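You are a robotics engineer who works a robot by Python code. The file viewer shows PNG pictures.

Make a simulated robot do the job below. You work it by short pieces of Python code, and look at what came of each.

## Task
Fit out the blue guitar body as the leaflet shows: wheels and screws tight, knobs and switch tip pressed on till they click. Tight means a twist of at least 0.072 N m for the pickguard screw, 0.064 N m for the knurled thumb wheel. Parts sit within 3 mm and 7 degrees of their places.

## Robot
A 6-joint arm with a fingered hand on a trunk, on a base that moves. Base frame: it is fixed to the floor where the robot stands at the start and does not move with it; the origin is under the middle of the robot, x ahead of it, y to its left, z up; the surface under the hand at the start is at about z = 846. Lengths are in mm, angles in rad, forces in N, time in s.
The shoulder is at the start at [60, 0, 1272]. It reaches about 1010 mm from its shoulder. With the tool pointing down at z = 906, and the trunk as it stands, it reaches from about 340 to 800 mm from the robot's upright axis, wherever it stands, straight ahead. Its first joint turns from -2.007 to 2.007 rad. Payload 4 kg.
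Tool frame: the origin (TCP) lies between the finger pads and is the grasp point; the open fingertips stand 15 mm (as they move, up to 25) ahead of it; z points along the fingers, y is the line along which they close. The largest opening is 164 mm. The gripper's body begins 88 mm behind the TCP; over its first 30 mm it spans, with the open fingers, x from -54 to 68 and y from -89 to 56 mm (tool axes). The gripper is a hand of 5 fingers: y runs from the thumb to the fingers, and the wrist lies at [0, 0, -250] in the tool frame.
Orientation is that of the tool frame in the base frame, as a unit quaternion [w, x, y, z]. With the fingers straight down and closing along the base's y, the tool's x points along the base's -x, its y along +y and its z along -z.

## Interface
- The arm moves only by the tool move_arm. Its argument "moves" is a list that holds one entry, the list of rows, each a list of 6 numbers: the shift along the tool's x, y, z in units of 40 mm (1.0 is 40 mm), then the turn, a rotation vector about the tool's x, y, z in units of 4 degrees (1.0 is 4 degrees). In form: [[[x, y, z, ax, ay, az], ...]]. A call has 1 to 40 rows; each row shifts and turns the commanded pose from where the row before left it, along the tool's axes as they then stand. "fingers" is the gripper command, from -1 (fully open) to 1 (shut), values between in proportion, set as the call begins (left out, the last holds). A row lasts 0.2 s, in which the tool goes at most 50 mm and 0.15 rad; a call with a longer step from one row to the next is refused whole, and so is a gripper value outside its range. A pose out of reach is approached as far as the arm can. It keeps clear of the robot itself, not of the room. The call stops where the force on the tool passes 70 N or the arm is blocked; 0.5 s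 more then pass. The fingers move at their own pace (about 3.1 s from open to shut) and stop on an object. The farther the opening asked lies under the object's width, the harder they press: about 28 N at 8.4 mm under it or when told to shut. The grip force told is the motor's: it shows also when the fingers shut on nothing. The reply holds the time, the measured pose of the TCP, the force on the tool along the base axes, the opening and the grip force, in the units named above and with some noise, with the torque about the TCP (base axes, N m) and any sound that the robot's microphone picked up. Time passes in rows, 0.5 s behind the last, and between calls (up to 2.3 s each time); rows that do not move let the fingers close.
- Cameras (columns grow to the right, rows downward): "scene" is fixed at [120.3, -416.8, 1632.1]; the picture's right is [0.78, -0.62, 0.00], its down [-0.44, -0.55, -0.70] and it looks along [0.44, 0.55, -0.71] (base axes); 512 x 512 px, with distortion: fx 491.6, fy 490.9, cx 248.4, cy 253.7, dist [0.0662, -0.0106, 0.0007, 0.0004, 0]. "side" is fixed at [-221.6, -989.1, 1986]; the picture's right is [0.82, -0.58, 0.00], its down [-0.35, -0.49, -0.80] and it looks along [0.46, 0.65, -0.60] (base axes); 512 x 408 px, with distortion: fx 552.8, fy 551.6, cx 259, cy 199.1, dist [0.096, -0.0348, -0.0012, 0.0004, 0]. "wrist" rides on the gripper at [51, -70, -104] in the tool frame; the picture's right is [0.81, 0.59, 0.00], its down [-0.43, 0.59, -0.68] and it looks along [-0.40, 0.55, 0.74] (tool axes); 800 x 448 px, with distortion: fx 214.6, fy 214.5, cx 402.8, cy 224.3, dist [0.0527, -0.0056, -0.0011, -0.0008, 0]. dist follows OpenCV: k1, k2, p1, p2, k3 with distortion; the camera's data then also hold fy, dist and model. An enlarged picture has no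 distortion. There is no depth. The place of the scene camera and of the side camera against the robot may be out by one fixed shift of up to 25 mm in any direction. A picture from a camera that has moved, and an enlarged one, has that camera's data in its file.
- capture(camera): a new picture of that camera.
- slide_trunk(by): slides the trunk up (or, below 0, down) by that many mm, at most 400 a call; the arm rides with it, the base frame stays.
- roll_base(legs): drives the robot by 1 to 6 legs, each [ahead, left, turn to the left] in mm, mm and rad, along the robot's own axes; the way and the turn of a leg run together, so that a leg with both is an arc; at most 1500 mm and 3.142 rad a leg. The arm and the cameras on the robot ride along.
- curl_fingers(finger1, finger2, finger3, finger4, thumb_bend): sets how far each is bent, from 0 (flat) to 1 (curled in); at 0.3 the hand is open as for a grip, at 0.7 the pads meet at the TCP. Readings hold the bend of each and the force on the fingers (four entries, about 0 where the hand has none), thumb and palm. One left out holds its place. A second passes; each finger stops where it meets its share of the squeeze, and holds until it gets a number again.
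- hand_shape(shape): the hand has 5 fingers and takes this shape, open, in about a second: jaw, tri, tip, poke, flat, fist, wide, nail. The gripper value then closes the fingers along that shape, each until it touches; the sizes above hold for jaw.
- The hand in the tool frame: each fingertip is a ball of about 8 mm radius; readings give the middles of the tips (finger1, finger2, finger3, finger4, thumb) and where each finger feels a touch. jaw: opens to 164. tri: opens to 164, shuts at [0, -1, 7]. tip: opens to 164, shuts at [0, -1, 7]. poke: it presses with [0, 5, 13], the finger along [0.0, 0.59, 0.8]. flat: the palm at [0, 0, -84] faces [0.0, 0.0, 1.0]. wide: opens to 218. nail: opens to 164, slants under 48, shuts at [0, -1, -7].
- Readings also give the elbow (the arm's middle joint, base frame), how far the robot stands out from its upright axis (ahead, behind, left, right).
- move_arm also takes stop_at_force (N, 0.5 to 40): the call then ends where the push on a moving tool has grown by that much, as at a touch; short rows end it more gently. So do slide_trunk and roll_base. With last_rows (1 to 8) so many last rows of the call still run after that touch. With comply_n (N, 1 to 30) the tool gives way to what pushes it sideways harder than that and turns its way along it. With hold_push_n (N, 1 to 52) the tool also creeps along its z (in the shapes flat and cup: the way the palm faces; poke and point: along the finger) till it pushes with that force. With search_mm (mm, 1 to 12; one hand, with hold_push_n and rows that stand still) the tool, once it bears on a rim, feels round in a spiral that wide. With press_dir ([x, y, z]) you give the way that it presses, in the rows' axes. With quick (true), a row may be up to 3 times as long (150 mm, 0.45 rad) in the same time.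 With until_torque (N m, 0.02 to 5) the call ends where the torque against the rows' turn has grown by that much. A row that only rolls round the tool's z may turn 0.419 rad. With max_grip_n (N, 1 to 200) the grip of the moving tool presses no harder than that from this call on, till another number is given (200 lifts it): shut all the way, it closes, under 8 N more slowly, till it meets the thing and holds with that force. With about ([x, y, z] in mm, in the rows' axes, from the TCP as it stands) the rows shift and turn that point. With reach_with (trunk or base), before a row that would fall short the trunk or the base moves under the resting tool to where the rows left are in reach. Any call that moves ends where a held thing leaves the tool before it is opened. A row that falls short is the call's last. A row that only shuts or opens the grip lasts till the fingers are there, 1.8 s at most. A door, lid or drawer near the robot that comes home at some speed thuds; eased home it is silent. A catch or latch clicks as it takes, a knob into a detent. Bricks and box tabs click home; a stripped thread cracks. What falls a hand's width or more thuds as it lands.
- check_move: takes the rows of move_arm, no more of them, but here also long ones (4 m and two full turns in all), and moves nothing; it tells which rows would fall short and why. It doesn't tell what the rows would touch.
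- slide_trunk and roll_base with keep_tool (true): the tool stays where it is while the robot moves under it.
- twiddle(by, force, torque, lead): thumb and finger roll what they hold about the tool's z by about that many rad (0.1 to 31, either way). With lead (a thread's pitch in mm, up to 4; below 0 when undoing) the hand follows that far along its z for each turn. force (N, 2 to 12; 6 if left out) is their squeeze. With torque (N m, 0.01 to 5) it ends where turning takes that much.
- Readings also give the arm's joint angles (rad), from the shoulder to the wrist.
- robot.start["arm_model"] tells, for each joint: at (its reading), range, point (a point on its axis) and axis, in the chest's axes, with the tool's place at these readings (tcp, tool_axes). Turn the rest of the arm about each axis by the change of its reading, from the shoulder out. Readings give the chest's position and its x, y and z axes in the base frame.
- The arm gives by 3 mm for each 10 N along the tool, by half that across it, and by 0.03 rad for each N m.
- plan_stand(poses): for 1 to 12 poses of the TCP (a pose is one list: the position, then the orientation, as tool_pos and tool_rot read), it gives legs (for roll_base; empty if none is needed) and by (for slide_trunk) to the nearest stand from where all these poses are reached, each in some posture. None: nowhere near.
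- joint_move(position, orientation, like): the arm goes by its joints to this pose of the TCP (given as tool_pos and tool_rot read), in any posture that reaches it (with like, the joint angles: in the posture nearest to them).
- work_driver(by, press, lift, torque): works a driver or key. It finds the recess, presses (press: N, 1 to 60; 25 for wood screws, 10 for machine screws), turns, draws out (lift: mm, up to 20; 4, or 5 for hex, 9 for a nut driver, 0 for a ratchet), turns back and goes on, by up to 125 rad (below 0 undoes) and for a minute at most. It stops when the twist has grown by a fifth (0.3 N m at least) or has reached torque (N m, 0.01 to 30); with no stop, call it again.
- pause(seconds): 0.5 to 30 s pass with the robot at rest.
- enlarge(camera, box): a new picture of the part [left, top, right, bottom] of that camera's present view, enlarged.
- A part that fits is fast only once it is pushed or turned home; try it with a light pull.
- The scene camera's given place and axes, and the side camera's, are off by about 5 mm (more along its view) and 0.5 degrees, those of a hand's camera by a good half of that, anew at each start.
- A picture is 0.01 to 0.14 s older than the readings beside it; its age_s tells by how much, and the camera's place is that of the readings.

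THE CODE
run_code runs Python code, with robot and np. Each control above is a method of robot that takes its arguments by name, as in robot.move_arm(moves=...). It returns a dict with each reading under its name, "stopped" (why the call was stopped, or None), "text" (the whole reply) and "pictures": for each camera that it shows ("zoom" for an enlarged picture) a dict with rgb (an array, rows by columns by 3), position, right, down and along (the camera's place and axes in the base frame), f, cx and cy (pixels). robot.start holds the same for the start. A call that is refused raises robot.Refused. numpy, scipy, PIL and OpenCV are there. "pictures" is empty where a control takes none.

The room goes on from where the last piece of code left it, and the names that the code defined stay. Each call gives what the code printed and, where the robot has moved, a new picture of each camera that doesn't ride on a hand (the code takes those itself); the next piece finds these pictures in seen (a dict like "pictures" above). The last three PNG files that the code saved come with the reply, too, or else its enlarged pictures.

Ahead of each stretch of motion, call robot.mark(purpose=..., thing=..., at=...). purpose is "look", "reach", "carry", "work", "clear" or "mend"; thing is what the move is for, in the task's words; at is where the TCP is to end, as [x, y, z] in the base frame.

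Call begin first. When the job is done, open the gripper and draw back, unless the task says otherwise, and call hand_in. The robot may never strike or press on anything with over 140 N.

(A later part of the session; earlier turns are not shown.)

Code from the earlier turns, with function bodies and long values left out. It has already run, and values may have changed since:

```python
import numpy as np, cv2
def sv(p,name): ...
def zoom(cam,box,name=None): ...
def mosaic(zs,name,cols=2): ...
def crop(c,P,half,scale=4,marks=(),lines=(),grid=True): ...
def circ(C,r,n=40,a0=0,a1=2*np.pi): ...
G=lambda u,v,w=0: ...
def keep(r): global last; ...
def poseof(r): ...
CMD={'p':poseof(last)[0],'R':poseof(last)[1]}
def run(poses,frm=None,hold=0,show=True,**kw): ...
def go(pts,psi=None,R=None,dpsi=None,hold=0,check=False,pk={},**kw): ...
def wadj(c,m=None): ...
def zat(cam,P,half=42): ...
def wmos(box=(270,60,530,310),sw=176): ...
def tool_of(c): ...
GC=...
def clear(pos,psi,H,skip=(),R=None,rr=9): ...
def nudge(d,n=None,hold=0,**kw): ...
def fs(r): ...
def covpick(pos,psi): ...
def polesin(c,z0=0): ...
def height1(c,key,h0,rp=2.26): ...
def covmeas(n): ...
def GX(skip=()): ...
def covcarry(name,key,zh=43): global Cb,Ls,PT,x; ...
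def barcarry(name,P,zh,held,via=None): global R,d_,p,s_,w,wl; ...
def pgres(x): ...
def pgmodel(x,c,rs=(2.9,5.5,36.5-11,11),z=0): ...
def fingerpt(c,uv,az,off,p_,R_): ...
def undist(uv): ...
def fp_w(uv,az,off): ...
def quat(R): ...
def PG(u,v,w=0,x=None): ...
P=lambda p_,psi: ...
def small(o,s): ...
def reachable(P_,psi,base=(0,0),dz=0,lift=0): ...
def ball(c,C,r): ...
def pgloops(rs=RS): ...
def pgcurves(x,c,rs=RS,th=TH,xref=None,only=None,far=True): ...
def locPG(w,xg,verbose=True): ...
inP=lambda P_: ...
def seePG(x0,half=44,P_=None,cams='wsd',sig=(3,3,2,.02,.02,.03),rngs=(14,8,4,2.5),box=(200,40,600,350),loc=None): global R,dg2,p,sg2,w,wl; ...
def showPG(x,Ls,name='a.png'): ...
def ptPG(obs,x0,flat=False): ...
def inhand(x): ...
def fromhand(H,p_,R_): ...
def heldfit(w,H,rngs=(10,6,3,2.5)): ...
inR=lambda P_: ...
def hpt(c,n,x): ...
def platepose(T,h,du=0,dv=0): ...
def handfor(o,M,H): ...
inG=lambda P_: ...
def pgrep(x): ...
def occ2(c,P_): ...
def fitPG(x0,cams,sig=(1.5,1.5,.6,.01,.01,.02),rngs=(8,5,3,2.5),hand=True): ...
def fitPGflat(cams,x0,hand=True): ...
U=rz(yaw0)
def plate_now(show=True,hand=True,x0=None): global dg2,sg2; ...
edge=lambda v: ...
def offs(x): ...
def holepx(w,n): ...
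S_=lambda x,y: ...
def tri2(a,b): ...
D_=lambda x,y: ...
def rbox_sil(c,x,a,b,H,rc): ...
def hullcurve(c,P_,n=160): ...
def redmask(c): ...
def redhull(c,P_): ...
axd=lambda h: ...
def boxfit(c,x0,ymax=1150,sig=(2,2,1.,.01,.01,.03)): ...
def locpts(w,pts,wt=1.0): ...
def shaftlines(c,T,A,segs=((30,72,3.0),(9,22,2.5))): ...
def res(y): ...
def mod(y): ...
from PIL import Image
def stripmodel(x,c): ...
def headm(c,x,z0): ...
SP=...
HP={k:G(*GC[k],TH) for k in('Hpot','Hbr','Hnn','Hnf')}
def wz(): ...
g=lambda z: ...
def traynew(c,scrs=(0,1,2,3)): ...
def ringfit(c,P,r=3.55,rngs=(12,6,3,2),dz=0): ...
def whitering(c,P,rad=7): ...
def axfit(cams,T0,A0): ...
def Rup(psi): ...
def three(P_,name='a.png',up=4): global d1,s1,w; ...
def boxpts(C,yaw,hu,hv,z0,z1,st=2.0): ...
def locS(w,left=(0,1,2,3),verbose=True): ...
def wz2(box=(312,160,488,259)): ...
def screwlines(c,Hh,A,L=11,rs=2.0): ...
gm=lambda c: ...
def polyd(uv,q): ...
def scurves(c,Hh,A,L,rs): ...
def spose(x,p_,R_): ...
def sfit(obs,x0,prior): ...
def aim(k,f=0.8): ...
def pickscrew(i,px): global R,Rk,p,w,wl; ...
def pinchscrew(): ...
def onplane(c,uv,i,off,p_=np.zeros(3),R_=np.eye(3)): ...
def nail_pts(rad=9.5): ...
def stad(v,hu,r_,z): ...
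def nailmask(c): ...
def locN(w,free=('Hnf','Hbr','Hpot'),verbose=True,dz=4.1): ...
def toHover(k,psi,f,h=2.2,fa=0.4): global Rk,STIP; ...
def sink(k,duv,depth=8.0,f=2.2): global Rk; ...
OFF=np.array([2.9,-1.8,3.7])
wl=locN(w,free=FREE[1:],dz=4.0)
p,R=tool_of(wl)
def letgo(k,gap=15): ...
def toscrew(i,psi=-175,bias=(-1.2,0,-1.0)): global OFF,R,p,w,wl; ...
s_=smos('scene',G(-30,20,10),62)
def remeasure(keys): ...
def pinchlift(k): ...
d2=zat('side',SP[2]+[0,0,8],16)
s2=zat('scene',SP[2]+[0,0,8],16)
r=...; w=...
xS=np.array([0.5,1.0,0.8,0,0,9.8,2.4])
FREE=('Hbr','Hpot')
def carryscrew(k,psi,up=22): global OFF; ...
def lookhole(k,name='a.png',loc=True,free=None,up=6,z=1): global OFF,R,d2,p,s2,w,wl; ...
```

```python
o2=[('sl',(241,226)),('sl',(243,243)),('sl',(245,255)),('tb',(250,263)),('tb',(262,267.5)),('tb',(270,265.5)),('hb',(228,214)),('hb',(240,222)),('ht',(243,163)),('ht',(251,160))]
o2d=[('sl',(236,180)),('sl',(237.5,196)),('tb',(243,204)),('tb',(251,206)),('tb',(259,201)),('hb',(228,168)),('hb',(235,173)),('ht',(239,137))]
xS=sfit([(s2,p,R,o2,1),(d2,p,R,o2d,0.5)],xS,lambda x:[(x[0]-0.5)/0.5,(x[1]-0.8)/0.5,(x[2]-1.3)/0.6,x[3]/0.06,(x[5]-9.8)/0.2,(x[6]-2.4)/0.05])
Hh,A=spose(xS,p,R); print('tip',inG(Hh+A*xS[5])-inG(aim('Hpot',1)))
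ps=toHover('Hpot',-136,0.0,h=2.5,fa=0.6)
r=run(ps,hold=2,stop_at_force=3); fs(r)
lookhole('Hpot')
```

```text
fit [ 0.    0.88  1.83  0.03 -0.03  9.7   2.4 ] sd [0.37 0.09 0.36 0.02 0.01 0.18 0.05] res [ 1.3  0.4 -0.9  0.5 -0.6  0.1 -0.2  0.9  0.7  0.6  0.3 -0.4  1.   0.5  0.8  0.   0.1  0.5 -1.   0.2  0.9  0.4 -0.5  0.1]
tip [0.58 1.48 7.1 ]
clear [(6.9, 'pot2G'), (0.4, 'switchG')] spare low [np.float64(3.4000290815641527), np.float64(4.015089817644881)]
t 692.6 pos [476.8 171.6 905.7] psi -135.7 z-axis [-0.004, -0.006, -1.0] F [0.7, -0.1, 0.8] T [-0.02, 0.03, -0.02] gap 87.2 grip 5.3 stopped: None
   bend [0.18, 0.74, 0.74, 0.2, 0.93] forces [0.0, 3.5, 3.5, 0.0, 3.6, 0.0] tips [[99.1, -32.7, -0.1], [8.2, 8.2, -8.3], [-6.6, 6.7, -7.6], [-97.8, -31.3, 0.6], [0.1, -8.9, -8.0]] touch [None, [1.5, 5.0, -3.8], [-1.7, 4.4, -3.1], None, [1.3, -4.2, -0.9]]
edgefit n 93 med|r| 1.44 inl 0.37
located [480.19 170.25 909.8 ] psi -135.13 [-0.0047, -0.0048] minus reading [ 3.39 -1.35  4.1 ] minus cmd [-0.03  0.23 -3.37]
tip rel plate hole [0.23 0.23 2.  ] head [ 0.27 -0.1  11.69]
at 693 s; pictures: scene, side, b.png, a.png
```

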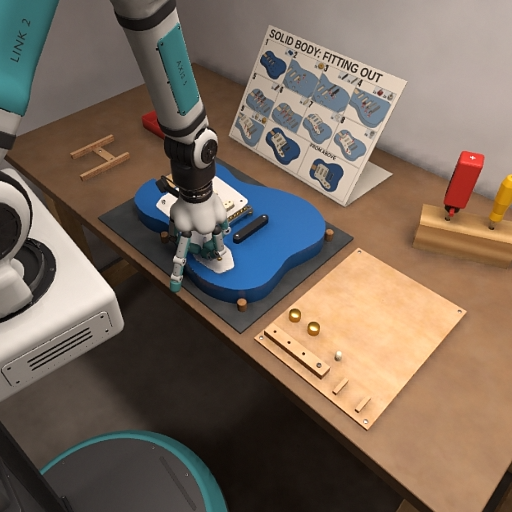

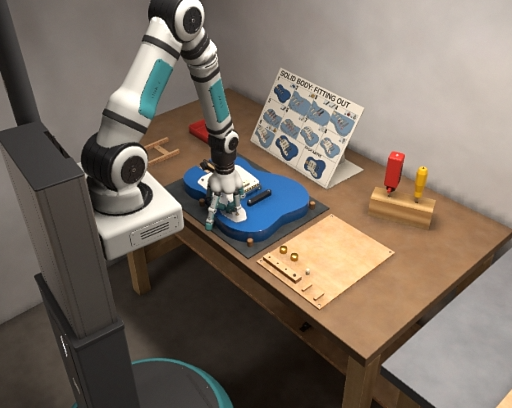

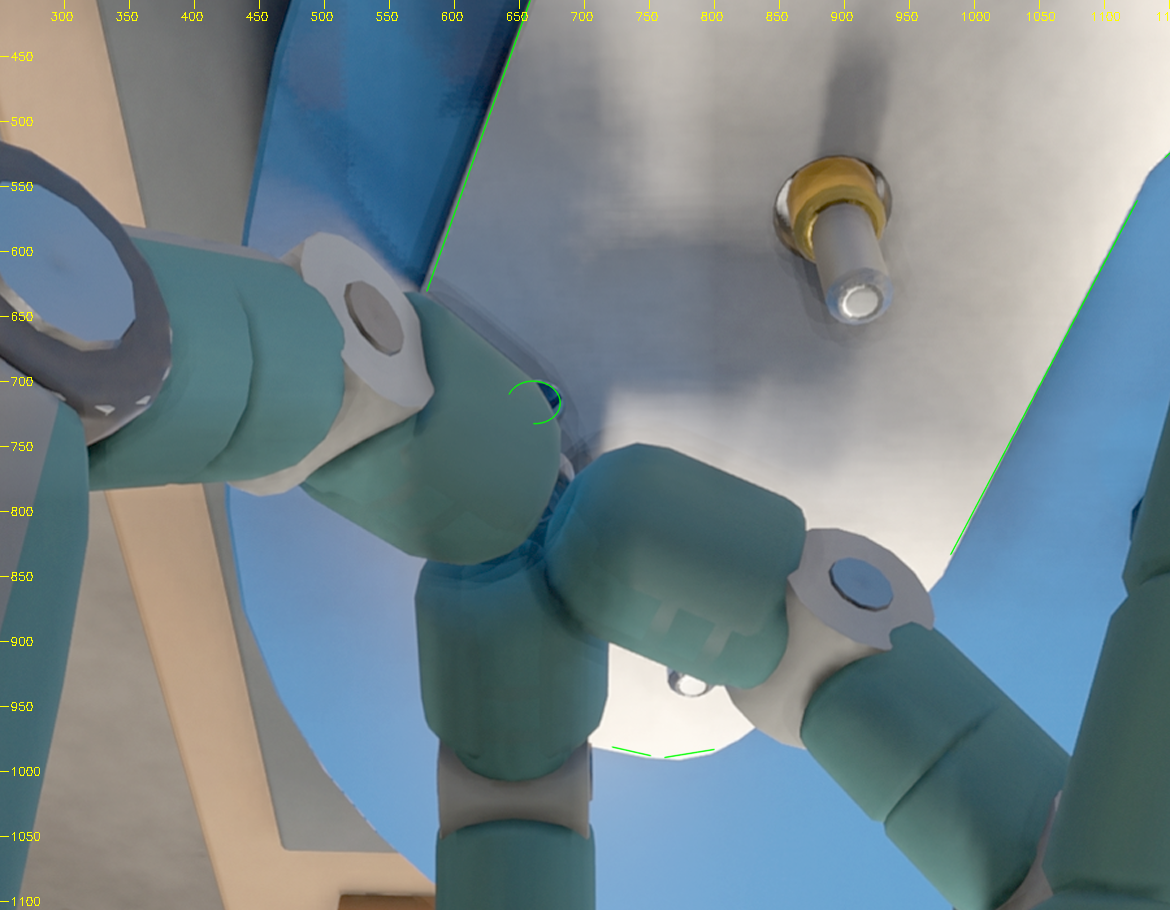

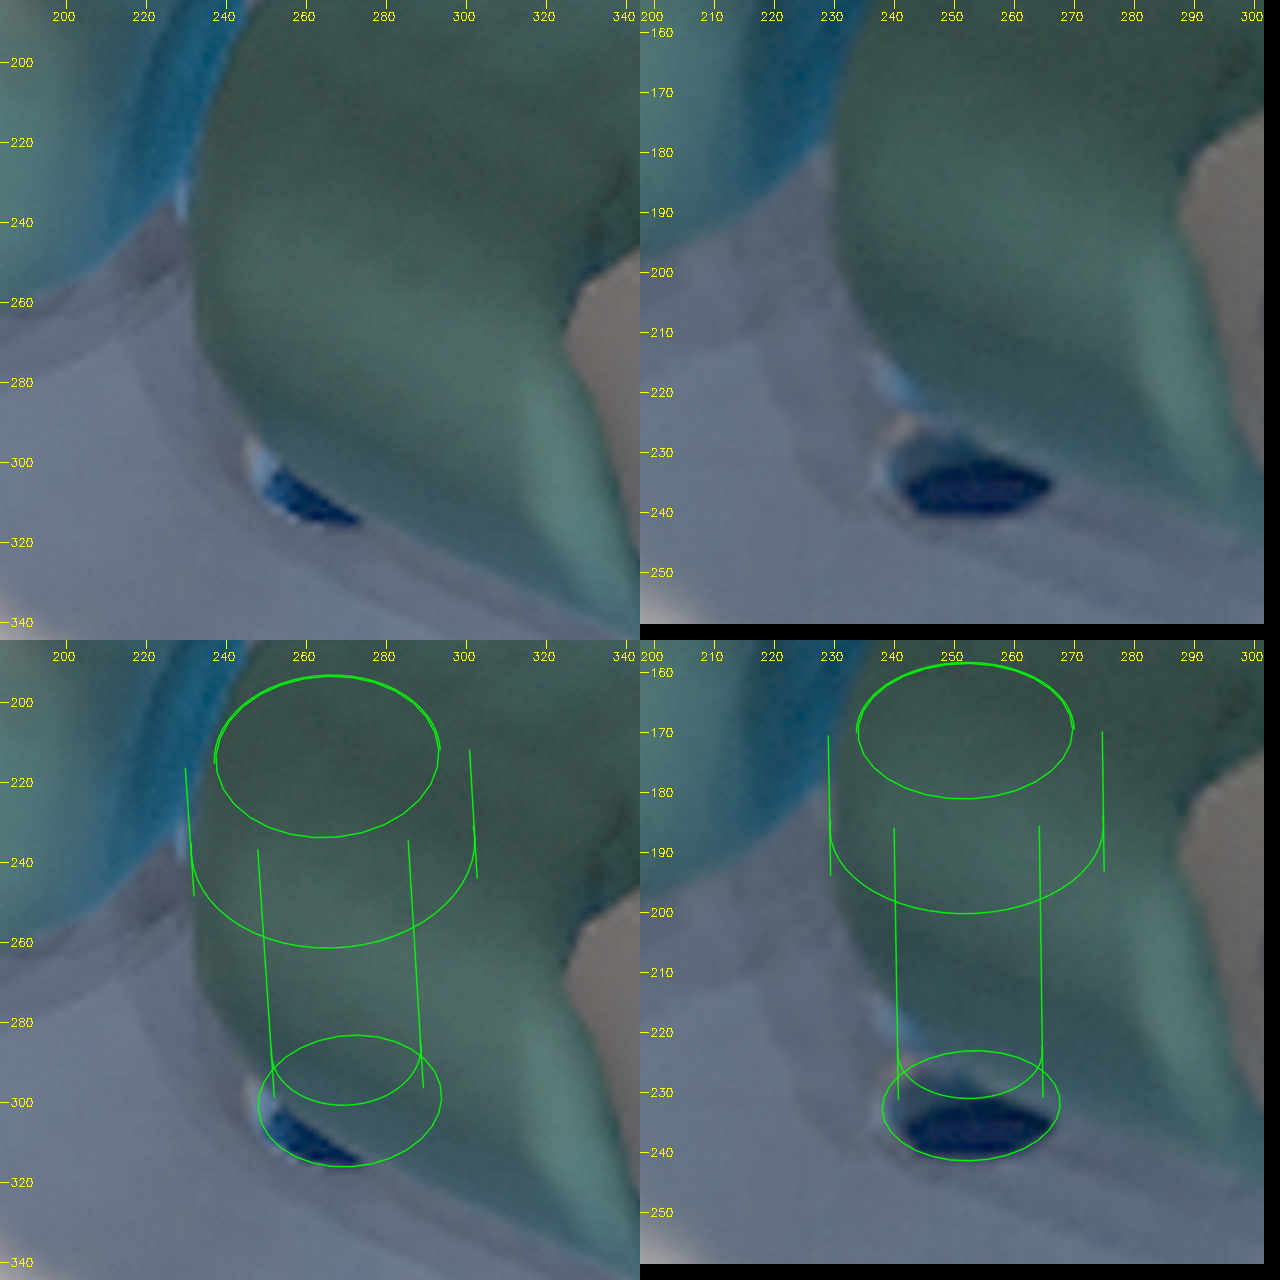

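```python
OFF=OFF+[-0.15,0.95,1.15]
Rk=CMD['R']; q=CMD['p']+U@[-0.2,-0.8,0]
r=run([(q-[0,0,d],Rk) for d in(0.6,1.5,2.3,2.9)],hold=1,stop_at_force=2.2); fs(r)
lookhole('Hpot')
```

```text
t 693.8 pos [477.3 171.8 905.6] psi -135.7 z-axis [-0.004, -0.006, -1.0] F [0.0, -0.2, 0.1] T [0.0, 0.02, 0.0] gap 87.2 grip 5.6 stopped: None
   bend [0.18, 0.74, 0.74, 0.2, 0.93] forces [0.0, 3.6, 3.5, 0.1, 3.6, 0.1] tips [[99.1, -32.7, -0.1], [8.2, 8.2, -8.3], [-6.6, 6.7, -7.6], [-97.8, -31.3, 0.6], [0.1, -8.9, -8.0]] touch [None, [1.9, 5.2, -3.8], [-2.3, 5.2, -2.8], None, [0.6, -4.6, -0.9]]
edgefit n 69 med|r| 0.66 inl 0.65
located [478.53 170.67 909.56] psi -135.99 [-0.0049, -0.0054] minus reading [ 1.23 -1.13  3.96] minus cmd [-1.58  1.48 -0.71]
tip rel plate hole [-1.37  0.84  1.76] head [-1.33  0.51 11.45]
at 694 s; pictures: scene, side, b.png, a.png
```

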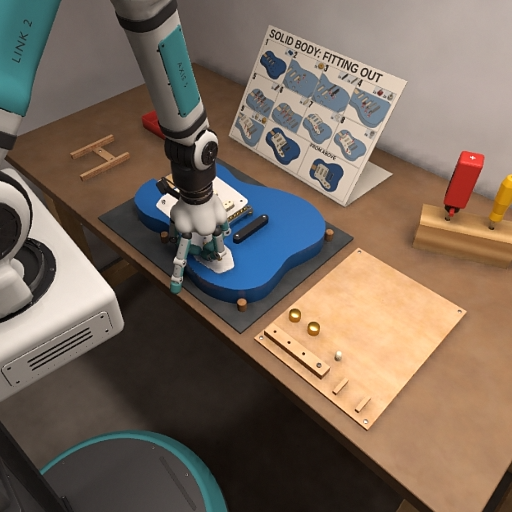

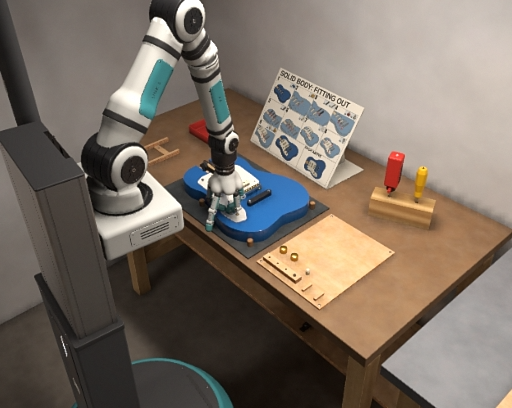

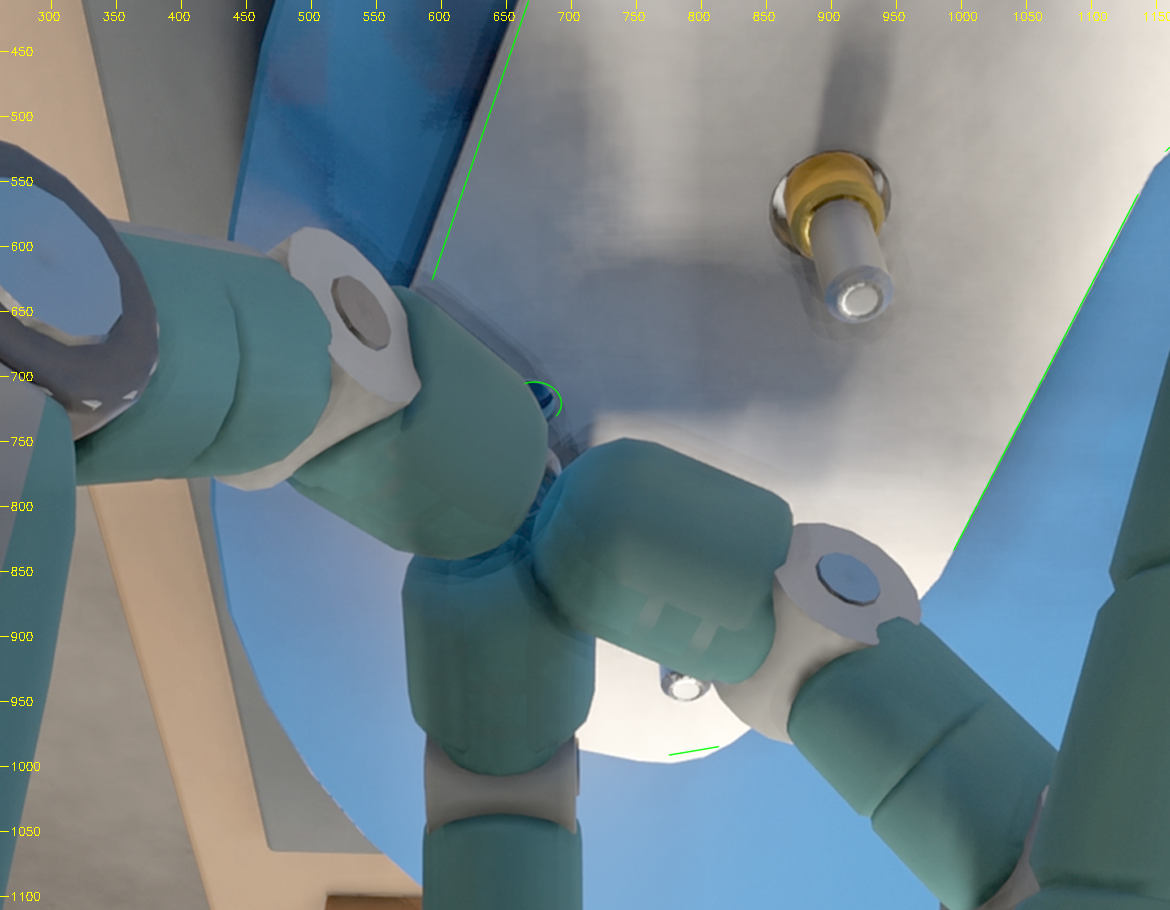

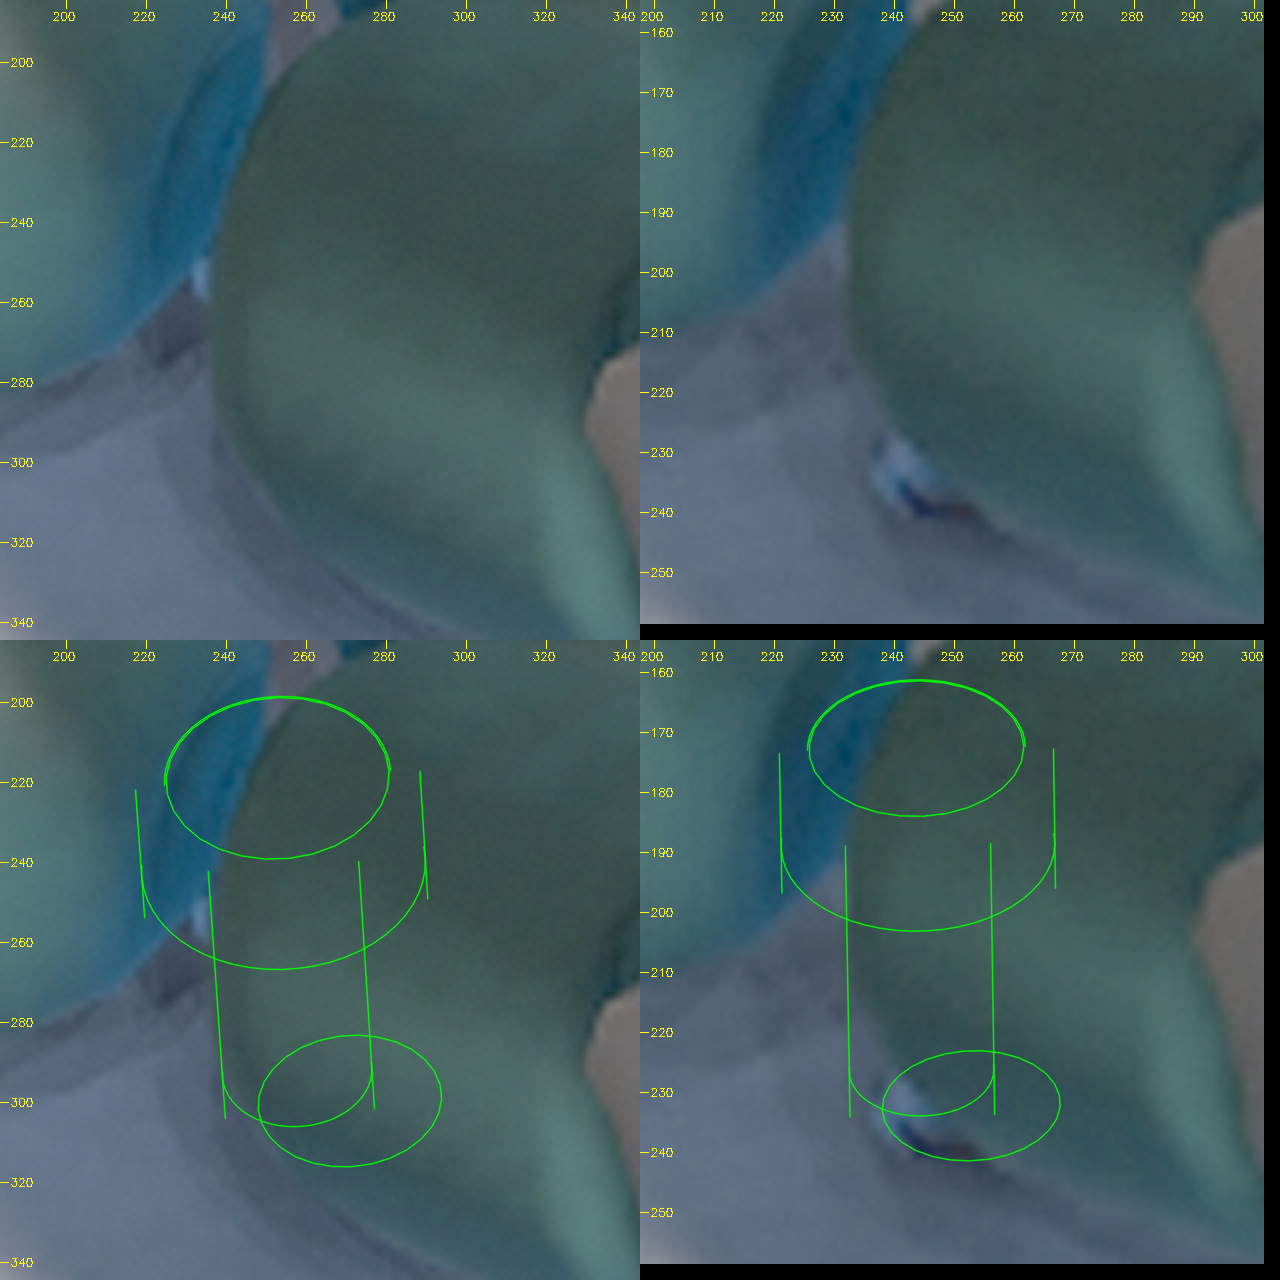

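```python
OFF=np.array([2.8,-1.3,2.8])
q=CMD['p'].copy(); z0=poseof(last)[0][2]
r=run([(q-[0,0,d],Rk) for d in np.arange(0.8,5.7,0.8)],hold=1,stop_at_force=2.2); fs(r); CMD['R']=Rk; print('went',z0-r['tool_pos'][2])
if r['stopped']: CMD['p']=CMD['p']+OFF
lookhole('Hpot',loc=False)
```

```text
t 694.8 pos [478.  171.4 904.1] psi -135.7 z-axis [-0.004, -0.006, -1.0] F [-0.4, 0.7, 0.0] T [-0.02, -0.01, -0.05] gap 87.2 grip 4.7 stopped: stopped in row 2: the force on the tool changed by as much as was asked; the commanded pose now lies on the row's line, as far along as the tool got
   bend [0.18, 0.74, 0.74, 0.2, 0.93] forces [0.1, 3.0, 3.3, 0.1, 3.8, 0.0] tips [[99.1, -32.7, -0.1], [8.2, 8.2, -8.3], [-6.6, 6.7, -7.6], [-97.8, -31.3, 0.6], [0.1, -8.9, -8.0]] touch [None, [3.0, 3.7, -1.1], [-2.3, 3.9, -0.9], None, [1.2, -4.3, -0.9]]
went 1.5
tip rel plate hole [ 0.83 -0.01 -0.9 ] head [ 0.85 -0.33  8.8 ]
at 695 s; pictures: scene, side, a.png
```

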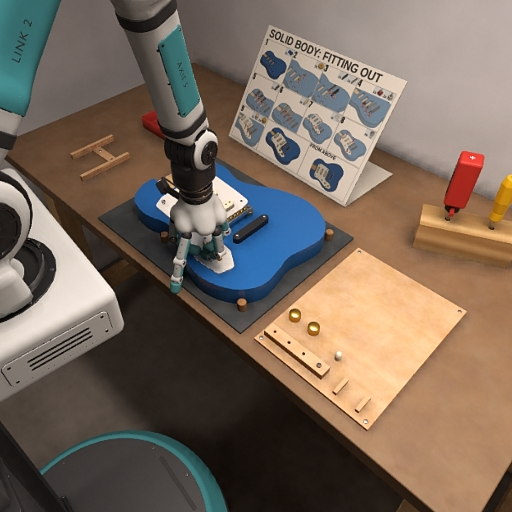

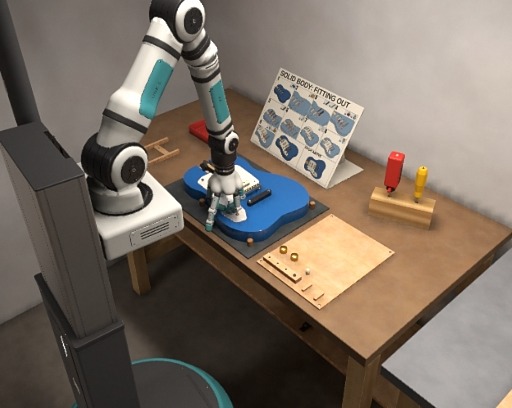

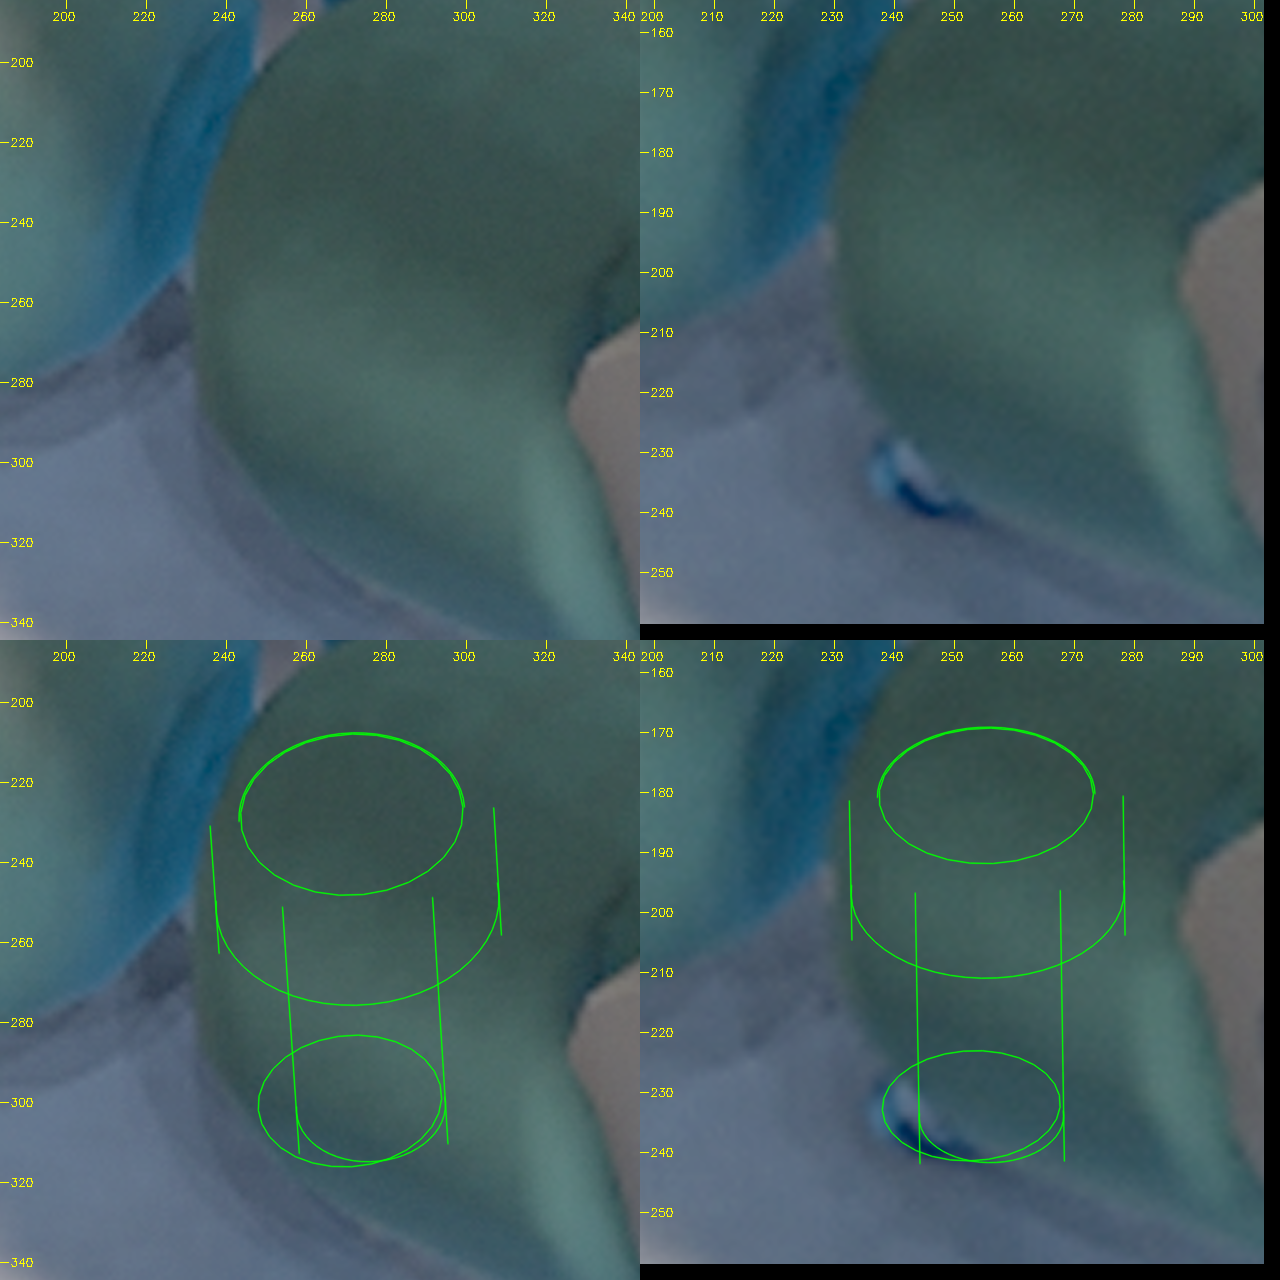

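```python
q=CMD['p'].copy(); z0=poseof(last)[0][2]; d=np.array([-0.3,-0.8,0])
r=run([(q+d*0.6,Rk),(q+d,Rk),(q+d-[0,0,0.8],Rk),(q+d-[0,0,1.6],Rk),(q+d*0.7-[0,0,2.4],Rk),(q+d*0.4-[0,0,3.2],Rk),(q+d*0.4-[0,0,4],Rk),(q+d*0.4-[0,0,4.8],Rk)],hold=1,stop_at_force=2.2); fs(r); CMD['R']=Rk; print('went',z0-r['tool_pos'][2])
if r['stopped']: CMD['p']=CMD['p']+OFF
lookhole('Hpot',loc=False)
```

```text
t 696.7 pos [476.5 172.  902.8] psi -135.7 z-axis [-0.004, -0.006, -1.0] F [-0.8, 0.1, 0.2] T [0.0, -0.02, 0.0] gap 90.6 grip 5.1 stopped: stopped in row 7: the force on the tool changed by as much as was asked; the commanded pose now lies on the row's line, as far along as the tool got
   bend [0.15, 0.74, 0.75, 0.15, 0.93] forces [0.0, 3.0, 3.3, 0.1, 3.7, 0.0] tips [[101.8, -33.0, -1.9], [7.7, 6.5, -7.7], [-6.6, 6.7, -7.6], [-103.3, -33.0, -3.0], [0.1, -8.9, -8.0]] touch [None, [3.5, 4.4, -1.2], [-1.8, 4.3, -1.4], None, [1.8, -4.1, -0.9]]
went 1.3000000000000682
tip rel plate hole [-0.59  0.77 -2.2 ] head [-0.56  0.45  7.5 ]
at 697 s; pictures: scene, side, a.png
```

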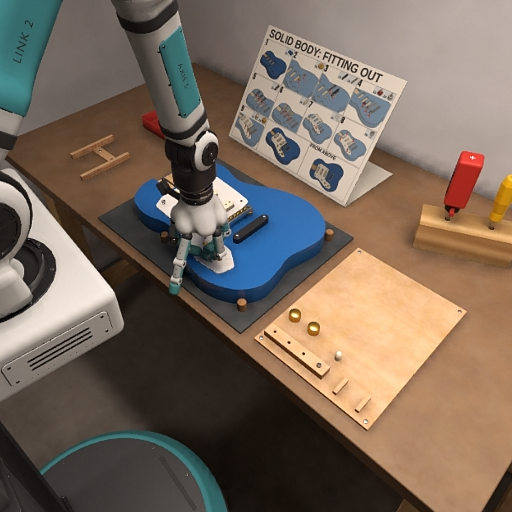

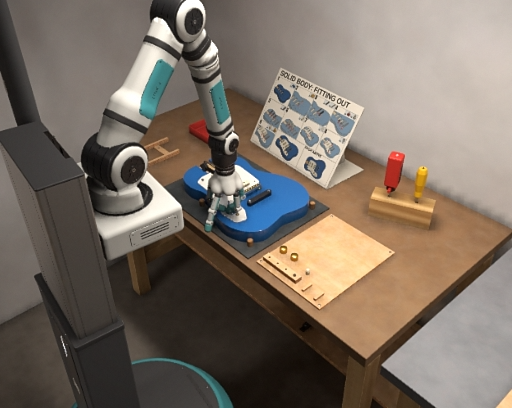

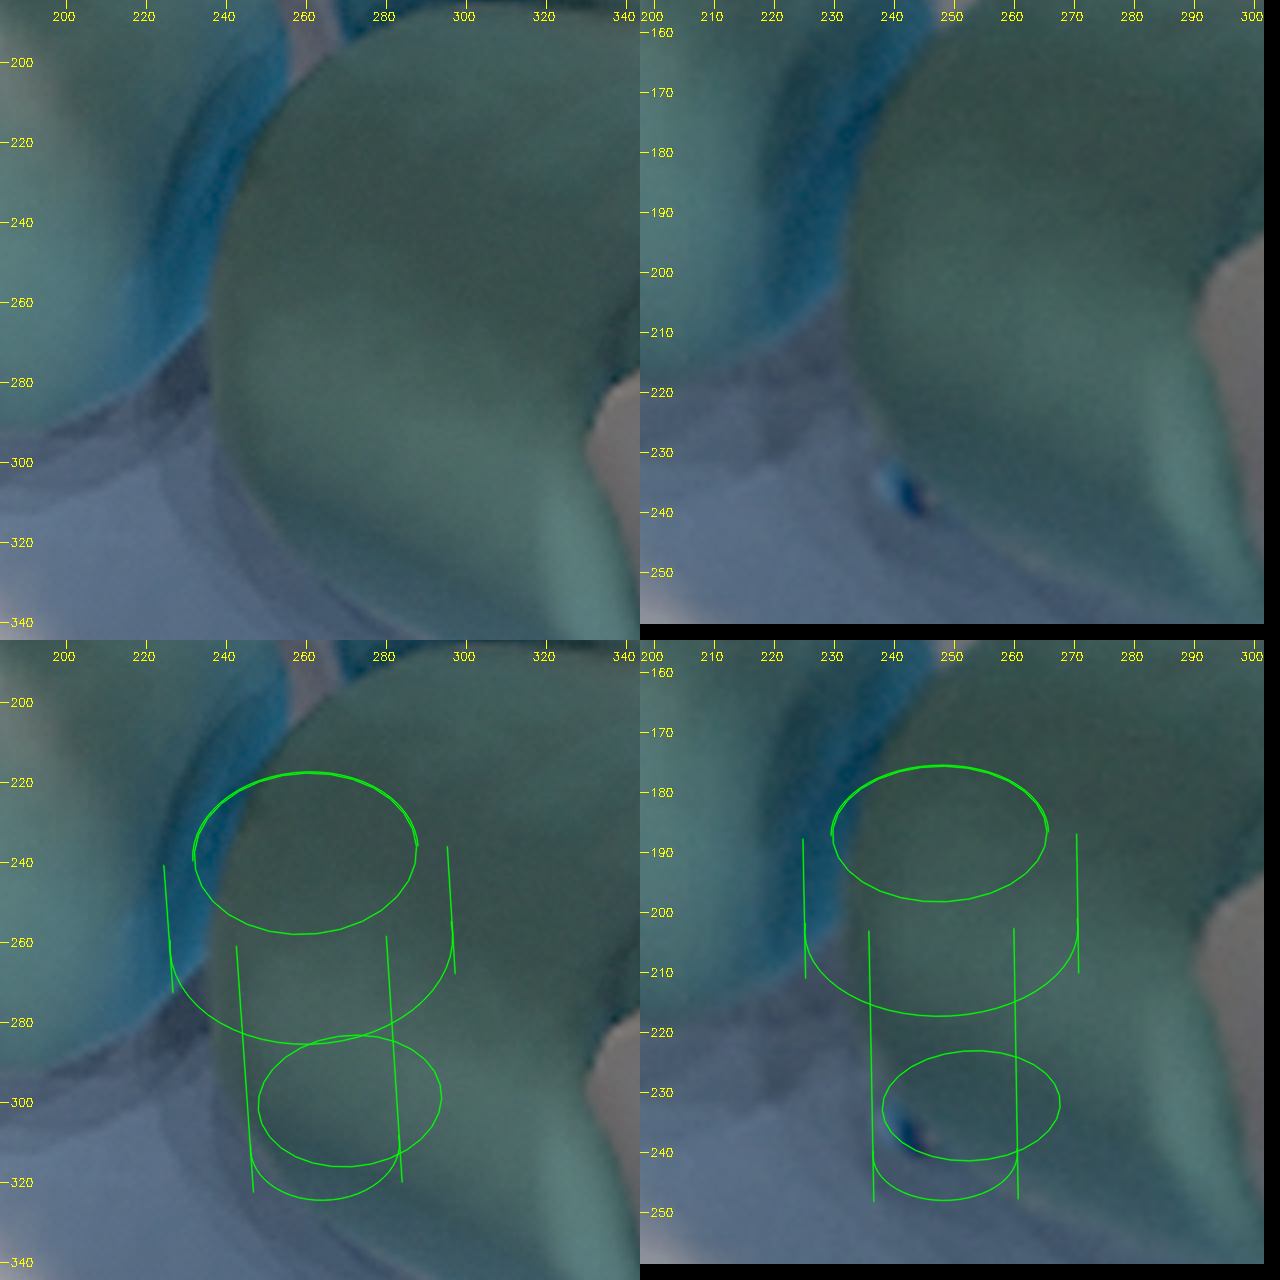

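```python
q=CMD['p'].copy(); z0=poseof(last)[0][2]; d=U@[-0.5,1.1,0]
r=run([(q+d*0.5,Rk),(q+d,Rk)]+[(q+d-[0,0,s],Rk) for d_ in[0] for s in(0.7,1.4,2.1,2.8,3.5,4.2)],hold=1,stop_at_force=2.2); fs(r); CMD['R']=Rk; print('went',z0-r['tool_pos'][2])
if r['stopped']: CMD['p']=CMD['p']+OFF
lookhole('Hpot',loc=False)
w=wmos((250,40,550,300)); Image.fromarray(crop(gm(w),(700,720),(450,350),1.3)).save('b.png')
```

```text
t 698.1 pos [475.6 171.2 902.5] psi -135.7 z-axis [-0.004, -0.006, -1.0] F [-0.2, -0.1, 2.2] T [0.0, 0.03, 0.02] gap 90.6 grip 5.5 stopped: stopped in row 5: the force on the tool changed by as much as was asked; the commanded pose now lies on the row's line, as far along as the tool got
   bend [0.15, 0.74, 0.75, 0.15, 0.93] forces [0.0, 3.3, 3.7, 0.0, 5.0, 0.1] tips [[101.8, -33.0, -1.9], [6.6, 8.0, -8.8], [-6.6, 6.7, -7.6], [-103.3, -33.0, -3.0], [0.1, -8.9, -8.0]] touch [None, [3.0, 4.0, -1.2], [-1.6, 4.6, -1.0], None, [1.5, -3.6, -1.5]]
went 0.2999999999999545
tip rel plate hole [-1.58  0.09 -2.5 ] head [-1.55 -0.24  7.2 ]
at 698 s; pictures: scene, side, a.png, b.png
```

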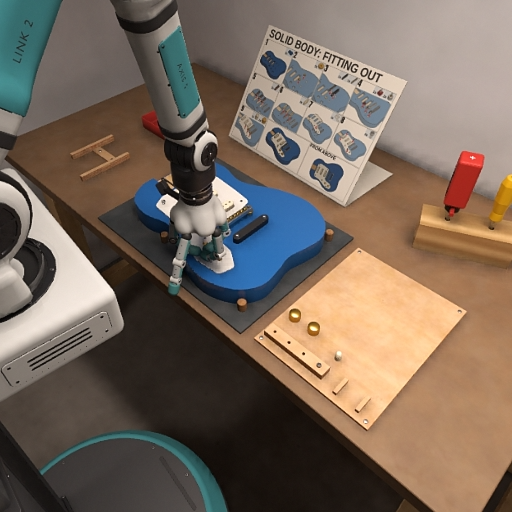

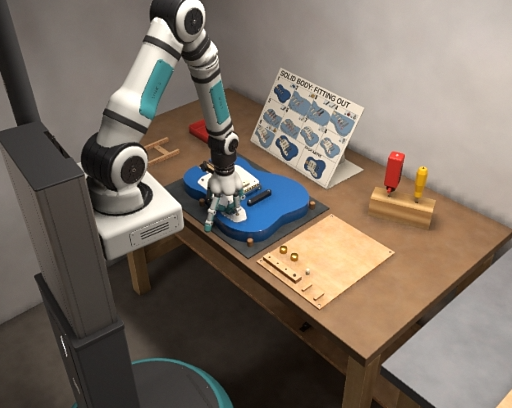

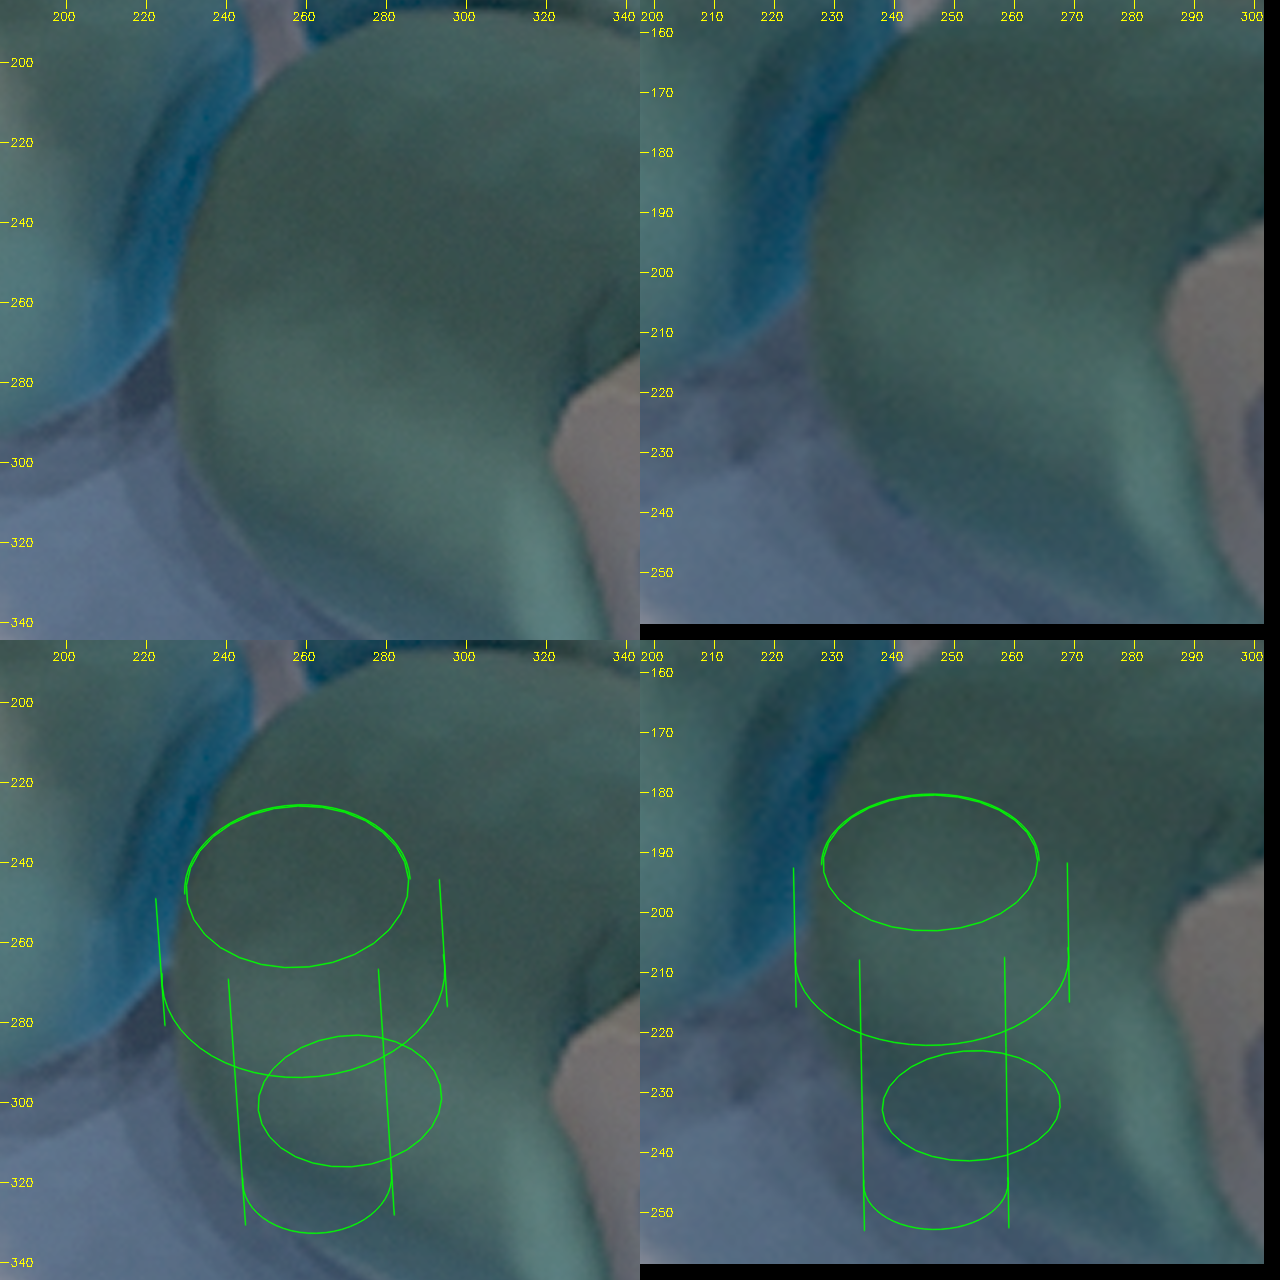

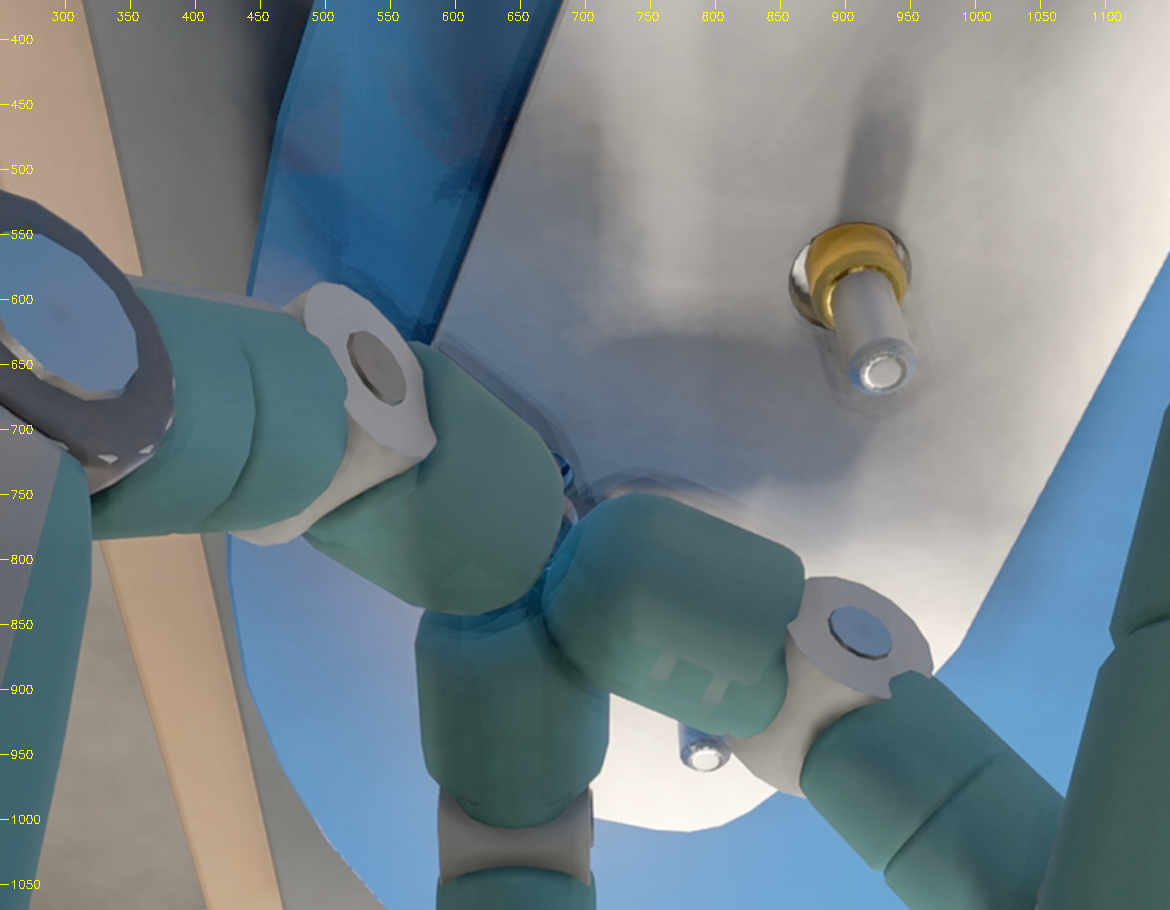

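```python
z1=zoom('wrist',[385,195,425,217]); z1=wadj(z1)
g=np.clip(255*(z1['rgb']/255.)**0.5,0,255).astype(np.uint8); sv(cv2.resize(g,None,fx=1.5,fy=1.5,interpolation=cv2.INTER_CUBIC),'a.png')
# pot tops and plate holes from the free scene picture
Image.fromarray(crop(s_,G(-100,-70,10),(110,90),5,marks=[G(*GC['P1'],19.5),G(*GC['P2'],19.5)])).save('b.png')
```

```text
at 698 s; pictures: a.png, b.png
```

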